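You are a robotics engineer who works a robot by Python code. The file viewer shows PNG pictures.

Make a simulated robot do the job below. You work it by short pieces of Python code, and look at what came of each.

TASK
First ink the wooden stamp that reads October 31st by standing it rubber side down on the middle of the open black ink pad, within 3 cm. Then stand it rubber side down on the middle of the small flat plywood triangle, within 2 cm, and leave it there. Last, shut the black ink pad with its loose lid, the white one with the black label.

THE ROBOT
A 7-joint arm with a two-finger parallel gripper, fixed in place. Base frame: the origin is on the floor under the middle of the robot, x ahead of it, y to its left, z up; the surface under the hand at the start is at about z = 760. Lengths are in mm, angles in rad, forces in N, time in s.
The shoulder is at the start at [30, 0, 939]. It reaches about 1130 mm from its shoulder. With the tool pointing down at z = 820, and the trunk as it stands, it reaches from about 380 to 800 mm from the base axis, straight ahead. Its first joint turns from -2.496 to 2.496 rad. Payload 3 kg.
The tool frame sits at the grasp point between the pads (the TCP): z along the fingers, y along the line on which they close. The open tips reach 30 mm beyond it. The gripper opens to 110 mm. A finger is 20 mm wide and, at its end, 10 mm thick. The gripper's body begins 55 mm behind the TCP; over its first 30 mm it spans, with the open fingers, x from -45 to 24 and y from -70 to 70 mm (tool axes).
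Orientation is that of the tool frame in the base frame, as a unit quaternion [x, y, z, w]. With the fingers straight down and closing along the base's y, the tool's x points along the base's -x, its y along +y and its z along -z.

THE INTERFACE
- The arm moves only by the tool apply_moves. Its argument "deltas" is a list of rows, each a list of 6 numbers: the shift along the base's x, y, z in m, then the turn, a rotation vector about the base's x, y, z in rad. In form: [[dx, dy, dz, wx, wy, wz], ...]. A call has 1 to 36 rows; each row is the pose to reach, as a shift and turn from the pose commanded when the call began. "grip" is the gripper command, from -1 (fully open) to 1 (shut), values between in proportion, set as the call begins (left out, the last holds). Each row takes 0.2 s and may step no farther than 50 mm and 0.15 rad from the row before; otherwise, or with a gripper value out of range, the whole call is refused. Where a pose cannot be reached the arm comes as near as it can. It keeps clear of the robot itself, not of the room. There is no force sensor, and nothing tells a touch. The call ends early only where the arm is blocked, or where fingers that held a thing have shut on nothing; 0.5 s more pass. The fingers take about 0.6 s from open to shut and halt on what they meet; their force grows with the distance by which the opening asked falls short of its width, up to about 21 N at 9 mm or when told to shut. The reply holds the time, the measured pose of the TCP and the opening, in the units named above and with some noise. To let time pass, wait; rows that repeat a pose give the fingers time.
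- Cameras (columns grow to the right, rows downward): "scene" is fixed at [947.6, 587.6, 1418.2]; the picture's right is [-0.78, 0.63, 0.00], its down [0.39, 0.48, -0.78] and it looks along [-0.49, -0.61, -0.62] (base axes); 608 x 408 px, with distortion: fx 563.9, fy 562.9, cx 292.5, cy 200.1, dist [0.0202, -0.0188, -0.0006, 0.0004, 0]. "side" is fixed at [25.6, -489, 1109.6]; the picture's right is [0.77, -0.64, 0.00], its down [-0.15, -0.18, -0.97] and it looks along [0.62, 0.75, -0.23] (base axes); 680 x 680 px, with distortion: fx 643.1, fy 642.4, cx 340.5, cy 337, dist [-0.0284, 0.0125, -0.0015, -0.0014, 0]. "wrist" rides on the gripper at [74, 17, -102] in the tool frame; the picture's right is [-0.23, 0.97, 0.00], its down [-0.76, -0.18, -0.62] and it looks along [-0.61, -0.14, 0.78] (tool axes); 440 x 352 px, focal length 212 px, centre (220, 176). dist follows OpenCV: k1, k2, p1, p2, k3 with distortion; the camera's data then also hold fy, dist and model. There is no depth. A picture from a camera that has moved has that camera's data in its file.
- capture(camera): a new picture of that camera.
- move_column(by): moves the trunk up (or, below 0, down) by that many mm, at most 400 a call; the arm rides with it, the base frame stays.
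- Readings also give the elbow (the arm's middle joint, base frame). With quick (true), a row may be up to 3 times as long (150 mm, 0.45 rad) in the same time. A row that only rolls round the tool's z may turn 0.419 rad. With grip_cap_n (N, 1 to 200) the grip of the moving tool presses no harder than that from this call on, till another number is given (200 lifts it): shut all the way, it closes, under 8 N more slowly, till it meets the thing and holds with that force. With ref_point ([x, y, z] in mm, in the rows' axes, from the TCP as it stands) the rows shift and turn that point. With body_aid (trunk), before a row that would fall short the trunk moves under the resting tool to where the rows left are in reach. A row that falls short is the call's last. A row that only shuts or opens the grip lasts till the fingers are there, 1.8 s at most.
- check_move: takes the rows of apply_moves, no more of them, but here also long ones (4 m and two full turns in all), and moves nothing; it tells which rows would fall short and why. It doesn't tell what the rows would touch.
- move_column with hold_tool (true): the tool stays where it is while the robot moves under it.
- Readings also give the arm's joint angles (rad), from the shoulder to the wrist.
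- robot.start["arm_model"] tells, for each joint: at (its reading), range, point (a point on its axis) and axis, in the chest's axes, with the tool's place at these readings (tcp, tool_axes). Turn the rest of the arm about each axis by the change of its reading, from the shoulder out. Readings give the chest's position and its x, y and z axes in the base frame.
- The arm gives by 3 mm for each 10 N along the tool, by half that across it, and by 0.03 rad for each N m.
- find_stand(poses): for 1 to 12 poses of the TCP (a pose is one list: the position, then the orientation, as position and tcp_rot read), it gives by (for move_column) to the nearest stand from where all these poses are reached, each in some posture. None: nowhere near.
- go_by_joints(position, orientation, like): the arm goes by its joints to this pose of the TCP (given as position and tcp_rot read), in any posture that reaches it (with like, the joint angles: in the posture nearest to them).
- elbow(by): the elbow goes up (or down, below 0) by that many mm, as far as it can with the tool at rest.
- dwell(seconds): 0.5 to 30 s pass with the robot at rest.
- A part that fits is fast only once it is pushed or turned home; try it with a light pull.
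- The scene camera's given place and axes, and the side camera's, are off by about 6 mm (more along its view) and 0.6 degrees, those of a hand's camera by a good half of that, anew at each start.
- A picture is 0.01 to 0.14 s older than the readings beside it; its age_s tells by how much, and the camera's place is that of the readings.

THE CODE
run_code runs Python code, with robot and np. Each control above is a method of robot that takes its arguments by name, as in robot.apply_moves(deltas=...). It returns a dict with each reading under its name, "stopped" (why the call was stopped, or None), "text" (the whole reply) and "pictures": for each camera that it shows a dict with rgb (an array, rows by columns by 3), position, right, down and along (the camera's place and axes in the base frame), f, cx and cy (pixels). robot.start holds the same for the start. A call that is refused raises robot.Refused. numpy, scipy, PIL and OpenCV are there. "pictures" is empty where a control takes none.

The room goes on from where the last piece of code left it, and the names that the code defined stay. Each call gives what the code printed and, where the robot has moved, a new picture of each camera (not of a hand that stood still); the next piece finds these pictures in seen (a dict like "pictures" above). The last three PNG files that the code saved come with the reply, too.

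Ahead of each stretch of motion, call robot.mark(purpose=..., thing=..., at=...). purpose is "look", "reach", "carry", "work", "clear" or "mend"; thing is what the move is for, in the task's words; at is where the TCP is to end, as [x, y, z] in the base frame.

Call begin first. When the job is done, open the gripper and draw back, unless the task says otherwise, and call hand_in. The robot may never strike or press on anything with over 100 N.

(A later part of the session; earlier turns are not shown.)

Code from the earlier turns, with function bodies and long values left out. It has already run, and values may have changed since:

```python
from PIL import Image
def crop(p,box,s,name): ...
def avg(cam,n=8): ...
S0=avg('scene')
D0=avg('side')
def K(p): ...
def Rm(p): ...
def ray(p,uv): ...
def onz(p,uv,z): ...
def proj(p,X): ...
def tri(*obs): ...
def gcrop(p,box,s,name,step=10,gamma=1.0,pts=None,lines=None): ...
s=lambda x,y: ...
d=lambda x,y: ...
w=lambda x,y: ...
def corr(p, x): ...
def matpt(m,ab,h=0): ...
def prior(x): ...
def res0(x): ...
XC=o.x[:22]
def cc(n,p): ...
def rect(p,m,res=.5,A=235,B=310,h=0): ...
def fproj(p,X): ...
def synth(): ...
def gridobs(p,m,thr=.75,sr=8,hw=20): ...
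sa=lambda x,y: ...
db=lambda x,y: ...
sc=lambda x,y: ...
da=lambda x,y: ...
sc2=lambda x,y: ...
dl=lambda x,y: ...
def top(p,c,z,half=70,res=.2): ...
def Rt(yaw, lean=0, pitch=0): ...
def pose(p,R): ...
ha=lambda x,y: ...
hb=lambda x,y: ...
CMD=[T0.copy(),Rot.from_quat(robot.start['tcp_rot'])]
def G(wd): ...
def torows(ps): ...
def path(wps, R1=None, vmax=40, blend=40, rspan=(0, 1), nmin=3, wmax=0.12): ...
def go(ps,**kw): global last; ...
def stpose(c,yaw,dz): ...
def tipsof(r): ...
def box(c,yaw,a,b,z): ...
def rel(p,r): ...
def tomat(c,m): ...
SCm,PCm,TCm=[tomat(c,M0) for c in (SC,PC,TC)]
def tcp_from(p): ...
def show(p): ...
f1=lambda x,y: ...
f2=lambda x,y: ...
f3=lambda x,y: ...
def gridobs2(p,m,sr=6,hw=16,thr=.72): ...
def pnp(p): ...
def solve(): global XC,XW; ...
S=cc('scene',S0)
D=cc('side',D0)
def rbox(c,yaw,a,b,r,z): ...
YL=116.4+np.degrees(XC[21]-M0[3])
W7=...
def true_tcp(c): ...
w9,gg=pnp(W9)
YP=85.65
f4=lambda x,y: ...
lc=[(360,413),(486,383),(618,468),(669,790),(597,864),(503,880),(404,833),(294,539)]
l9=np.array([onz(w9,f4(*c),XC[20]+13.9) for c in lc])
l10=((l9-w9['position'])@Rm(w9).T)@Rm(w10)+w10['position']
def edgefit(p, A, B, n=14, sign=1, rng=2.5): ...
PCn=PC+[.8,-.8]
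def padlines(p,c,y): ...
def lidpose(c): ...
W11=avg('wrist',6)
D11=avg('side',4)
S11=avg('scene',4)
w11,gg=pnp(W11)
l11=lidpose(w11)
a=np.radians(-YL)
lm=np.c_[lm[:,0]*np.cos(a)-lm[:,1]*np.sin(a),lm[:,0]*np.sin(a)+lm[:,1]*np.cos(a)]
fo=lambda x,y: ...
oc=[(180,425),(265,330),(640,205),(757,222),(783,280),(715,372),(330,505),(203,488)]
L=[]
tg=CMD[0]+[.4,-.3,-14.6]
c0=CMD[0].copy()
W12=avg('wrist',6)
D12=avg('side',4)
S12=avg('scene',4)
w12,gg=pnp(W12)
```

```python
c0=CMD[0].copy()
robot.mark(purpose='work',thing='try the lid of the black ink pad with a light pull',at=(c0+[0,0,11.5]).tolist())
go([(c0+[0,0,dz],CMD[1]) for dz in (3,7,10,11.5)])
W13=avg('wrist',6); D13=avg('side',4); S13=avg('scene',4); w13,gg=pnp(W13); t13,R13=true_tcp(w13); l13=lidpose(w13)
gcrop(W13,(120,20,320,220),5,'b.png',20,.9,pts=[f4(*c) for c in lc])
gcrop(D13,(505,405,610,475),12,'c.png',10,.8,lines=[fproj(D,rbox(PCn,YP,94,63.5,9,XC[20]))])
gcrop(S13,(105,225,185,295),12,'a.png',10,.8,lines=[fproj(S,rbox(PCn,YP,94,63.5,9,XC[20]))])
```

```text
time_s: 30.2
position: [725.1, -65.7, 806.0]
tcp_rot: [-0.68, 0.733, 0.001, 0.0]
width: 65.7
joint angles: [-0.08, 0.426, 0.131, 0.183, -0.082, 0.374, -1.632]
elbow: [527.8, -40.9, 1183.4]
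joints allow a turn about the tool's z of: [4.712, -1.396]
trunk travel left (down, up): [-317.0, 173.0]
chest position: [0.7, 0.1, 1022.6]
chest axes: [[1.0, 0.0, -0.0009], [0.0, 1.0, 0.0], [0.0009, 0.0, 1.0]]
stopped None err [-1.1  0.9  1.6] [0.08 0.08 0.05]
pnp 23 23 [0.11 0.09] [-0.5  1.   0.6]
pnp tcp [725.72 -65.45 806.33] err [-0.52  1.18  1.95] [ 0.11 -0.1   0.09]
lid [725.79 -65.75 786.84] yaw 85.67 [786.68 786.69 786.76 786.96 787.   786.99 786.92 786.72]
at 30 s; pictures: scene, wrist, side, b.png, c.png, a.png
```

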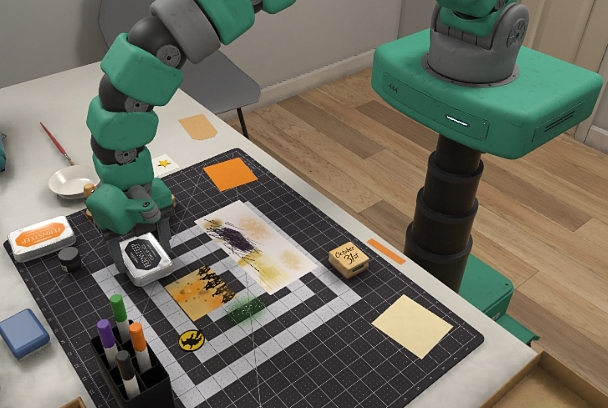

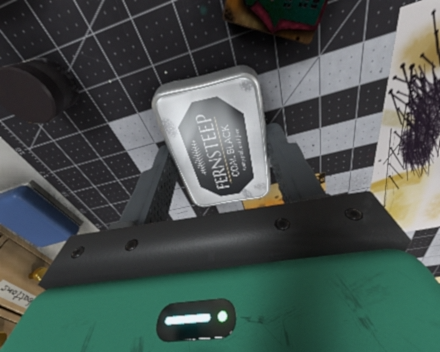

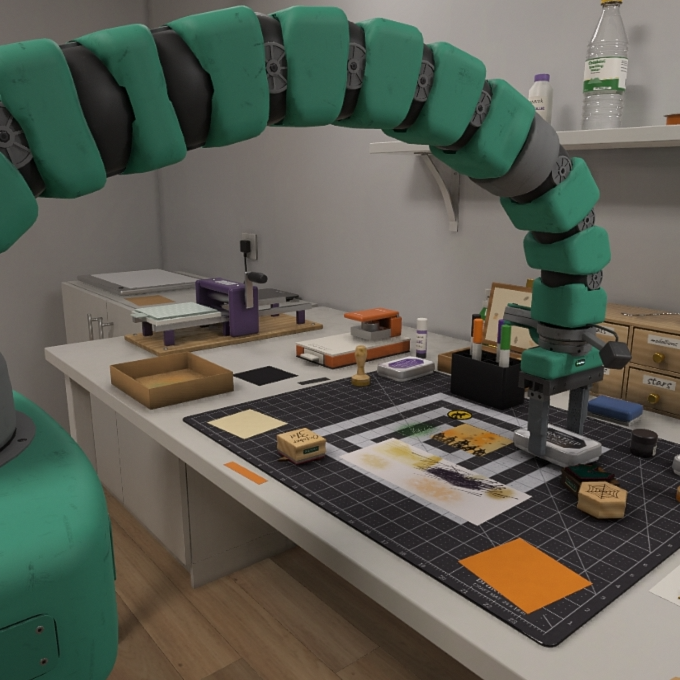

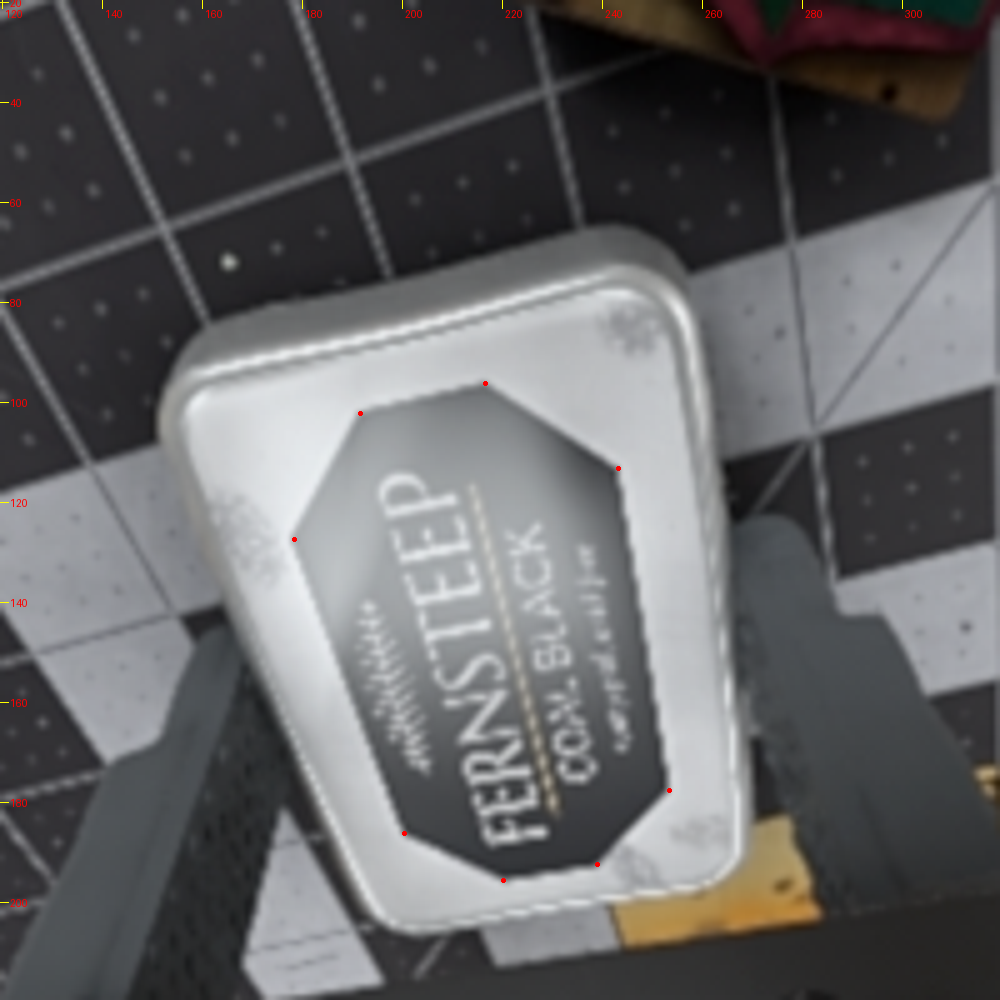

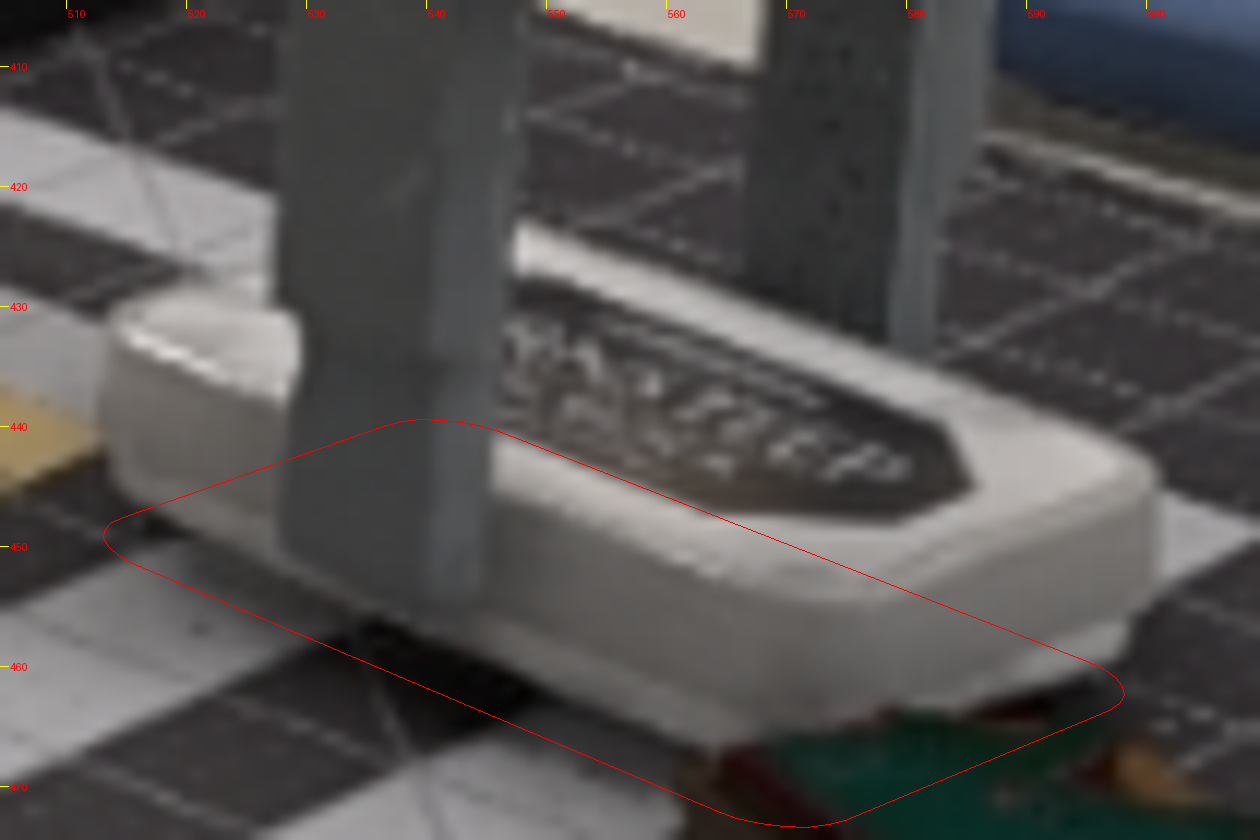

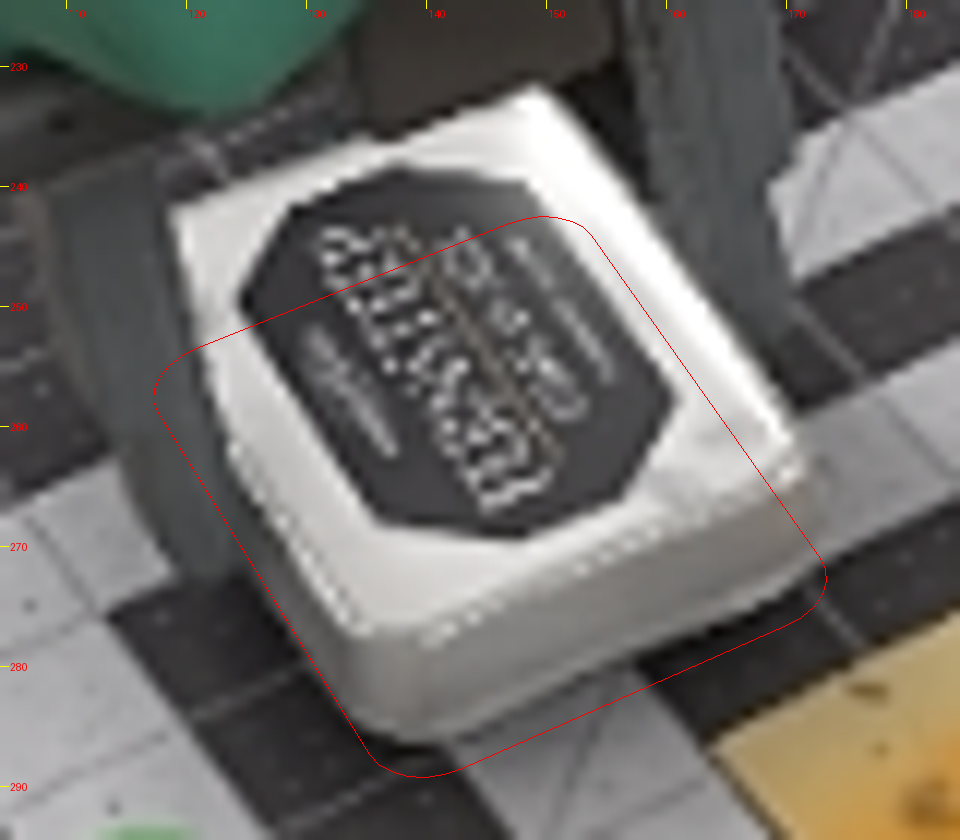

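```python
c0=CMD[0].copy()
robot.mark(purpose='carry',thing='shut black ink pad back onto the mat',at=(c0-[0,0,6.5]).tolist())
go([(c0-[0,0,dz],CMD[1]) for dz in (2.5,5,6.5)])
up=CMD[0]+[-45,0,130]
robot.mark(purpose='clear',thing='shut black ink pad',at=up.tolist())
go([(CMD[0],CMD[1])],grip=G(100))
ps=path([CMD[0]+[0,0,65],up],vmax=32,blend=30)
t=robot.check_move(deltas=torows(ps))['text']; print(t)
if 'every row' in t: go(ps)
SE=avg('scene',6); DE=avg('side',6); WE=avg('wrist',4)
gcrop(SE,(0,130,500,408),3,'a.png',50,.9)
gcrop(DE,(250,300,680,540),3,'b.png',50,.9)
TCb=matpt(XC[18:],TCm)[0,:2]
Image.fromarray(np.hstack([top(cc('scene',SE),(470,140),789.2,50,.16),top(cc('side',DE),(470,140),764.7,50,.16),top(cc('side',D0),(470,140),764.7,50,.16)])).save('c.png'); print(TCb)
```

```text
time_s: 30.9
position: [725.2, -65.8, 801.3]
tcp_rot: [-0.68, 0.733, 0.0, -0.001]
width: 65.7
joint angles: [-0.08, 0.429, 0.131, 0.183, -0.08, 0.372, -1.632]
elbow: [528.3, -41.0, 1177.5]
joints allow a turn about the tool's z of: [4.712, -1.396]
trunk travel left (down, up): [-317.0, 173.0]
chest position: [0.7, 0.1, 1022.6]
chest axes: [[1.0, 0.0, -0.0009], [0.0, 1.0, 0.0], [0.0009, 0.0, 1.0]]
stopped None err [-1.   0.8  3.4] [-0.08  0.08  0.05]
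time_s: 31.6
position: [724.9, -65.8, 801.2]
tcp_rot: [-0.68, 0.733, 0.0, -0.001]
width: 99.7
joint angles: [-0.08, 0.429, 0.131, 0.183, -0.08, 0.372, -1.634]
elbow: [528.3, -41.0, 1177.5]
joints allow a turn about the tool's z of: [4.712, -1.396]
trunk travel left (down, up): [-317.0, 173.0]
chest position: [0.6, 0.1, 1022.6]
chest axes: [[1.0, 0.0, -0.0008], [0.0, 1.0, 0.0], [0.0008, 0.0, 1.0]]
stopped None err [-1.3  0.8  3.3] [-0.08  0.08  0.05]
every row is in reach
time_s: 33.4
position: [679.2, -68.2, 929.0]
tcp_rot: [-0.68, 0.733, 0.0, -0.001]
width: 99.7
joint angles: [-0.042, 0.316, 0.117, 0.253, -0.145, 0.391, -1.588]
elbow: [476.6, -48.2, 1298.9]
joints allow a turn about the tool's z of: [4.538, -1.396]
trunk travel left (down, up): [-317.0, 173.0]
chest position: [0.5, 0.1, 1022.6]
chest axes: [[1.0, 0.0, -0.0007], [0.0, 1.0, 0.0], [0.0007, 0.0, 1.0]]
stopped None err [-2.  -1.6  1.1] [-0.08  0.08  0.05]
[470.1218 140.1379]
at 33 s; pictures: scene, wrist, side, a.png, b.png, c.png
```

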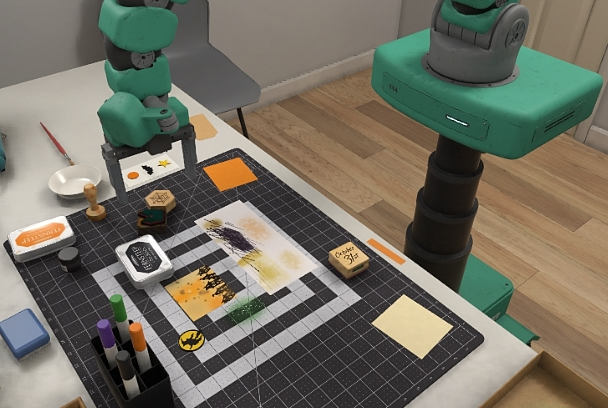

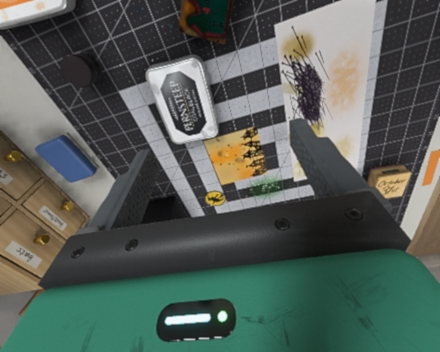

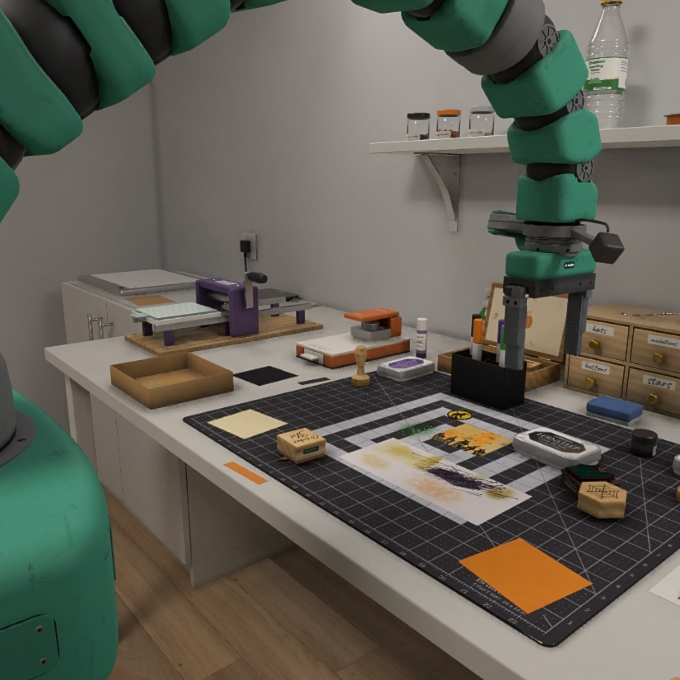

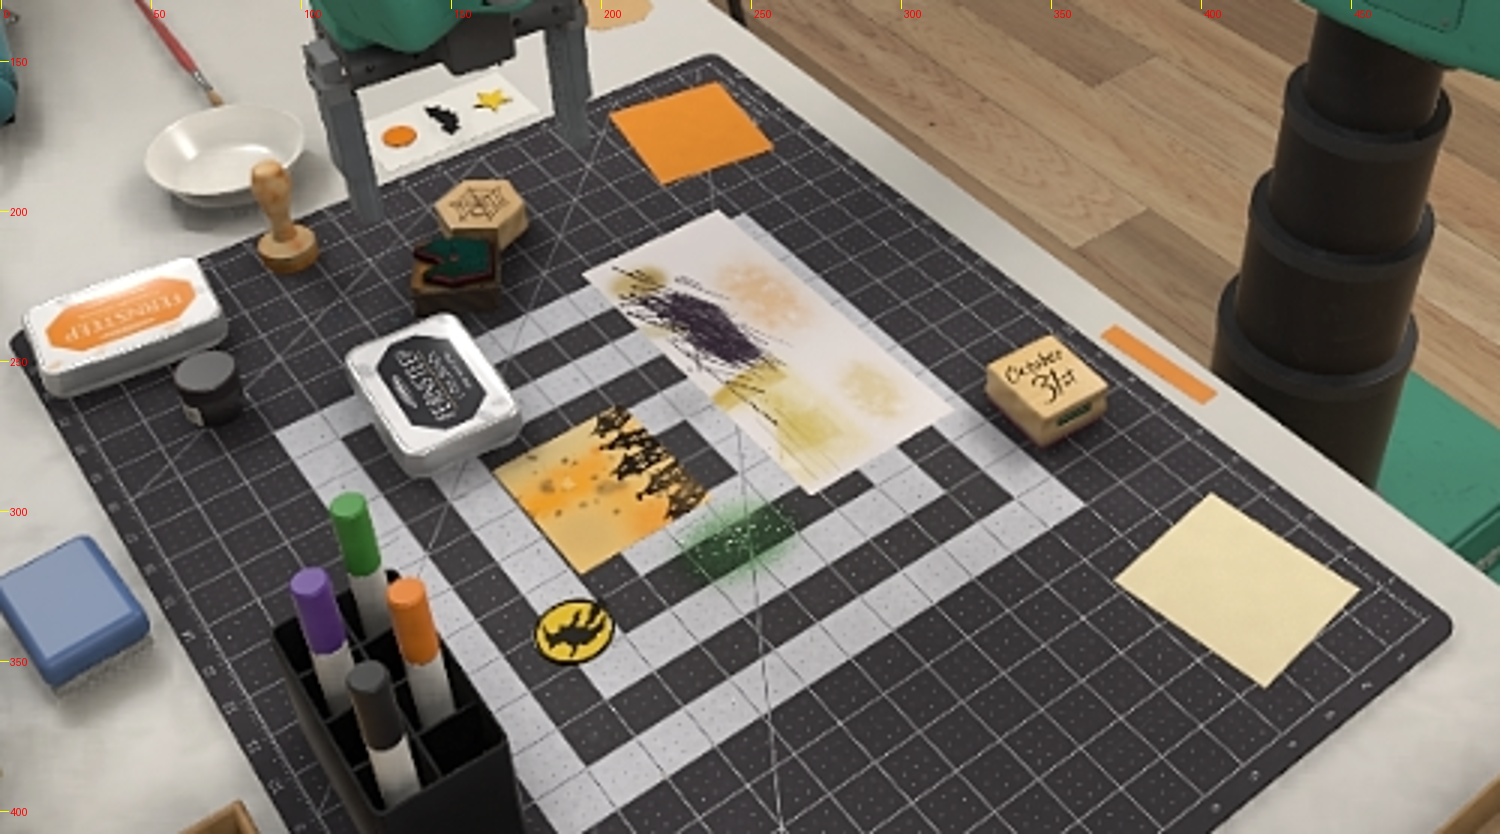

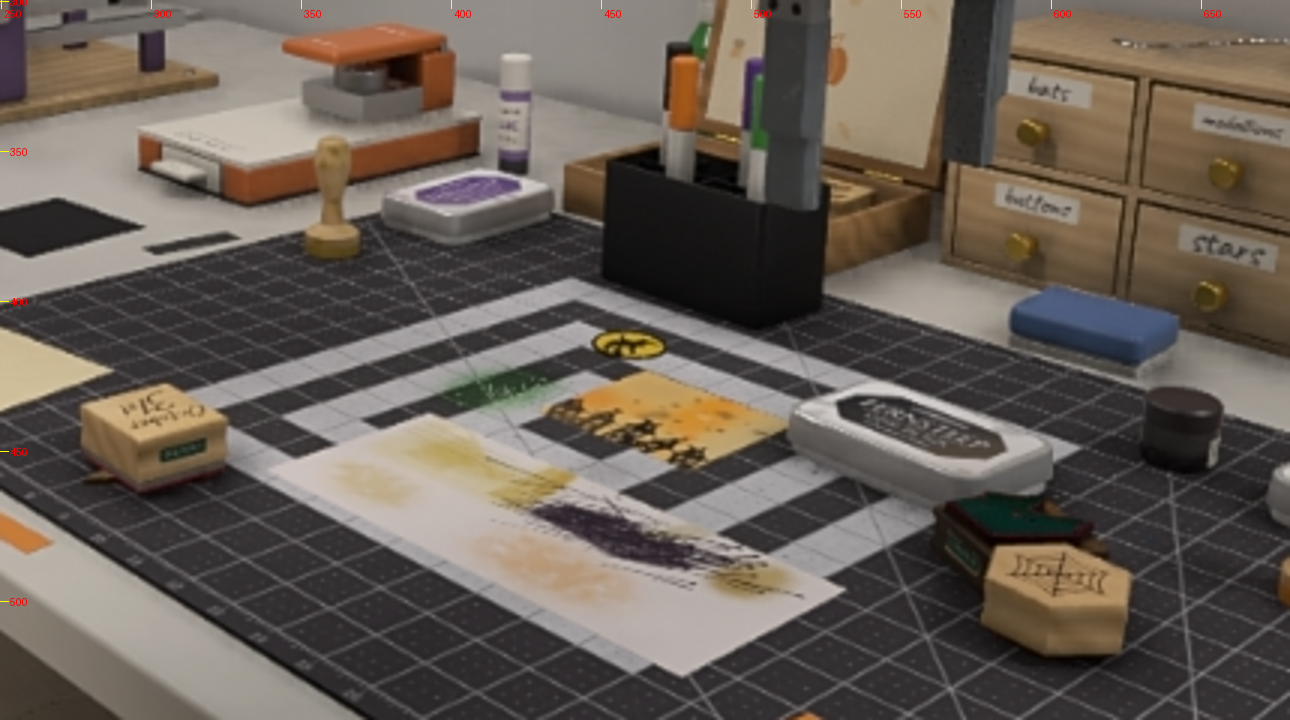

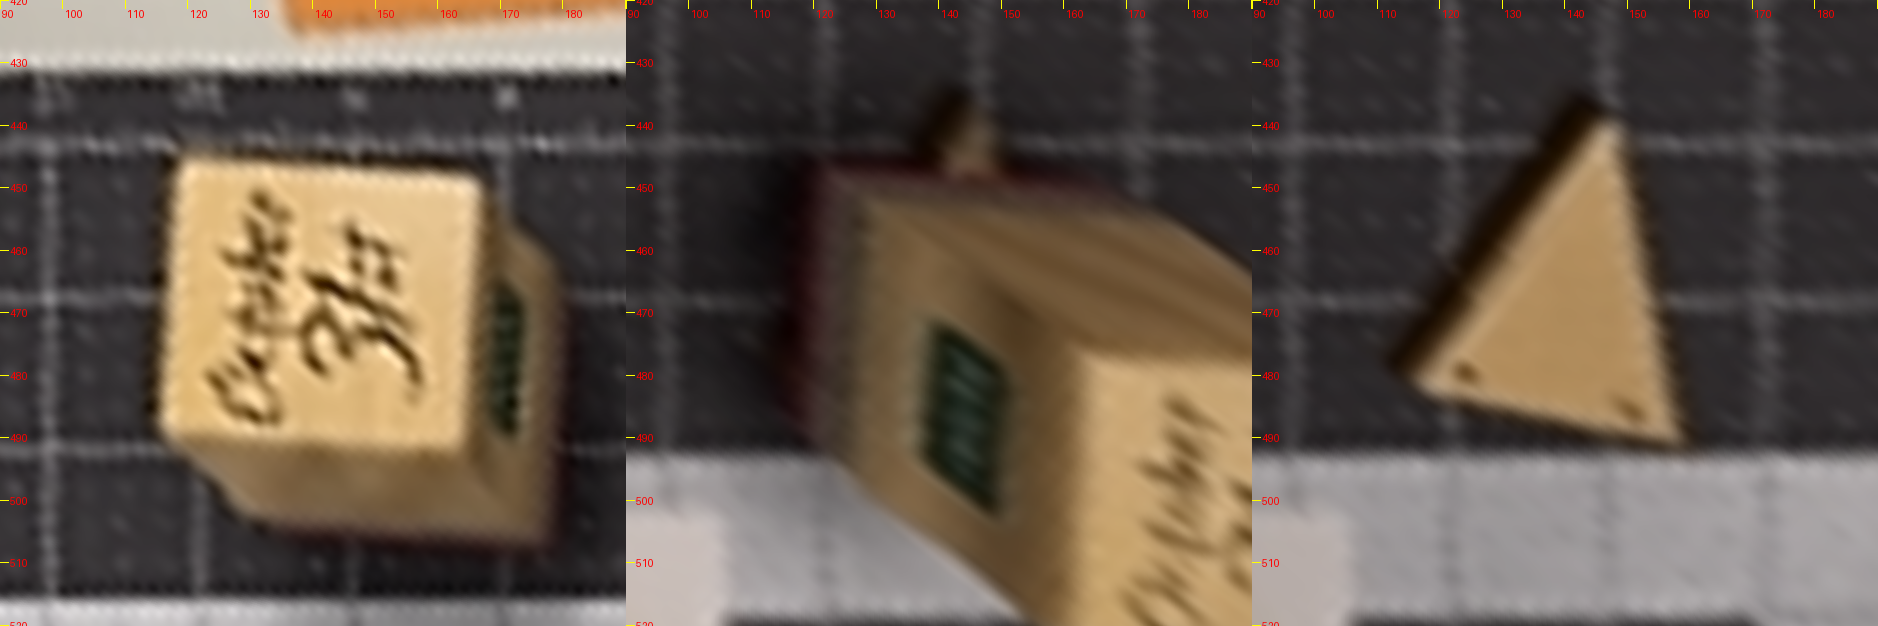

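Request:
hand_in()

```text
Handed in.
```

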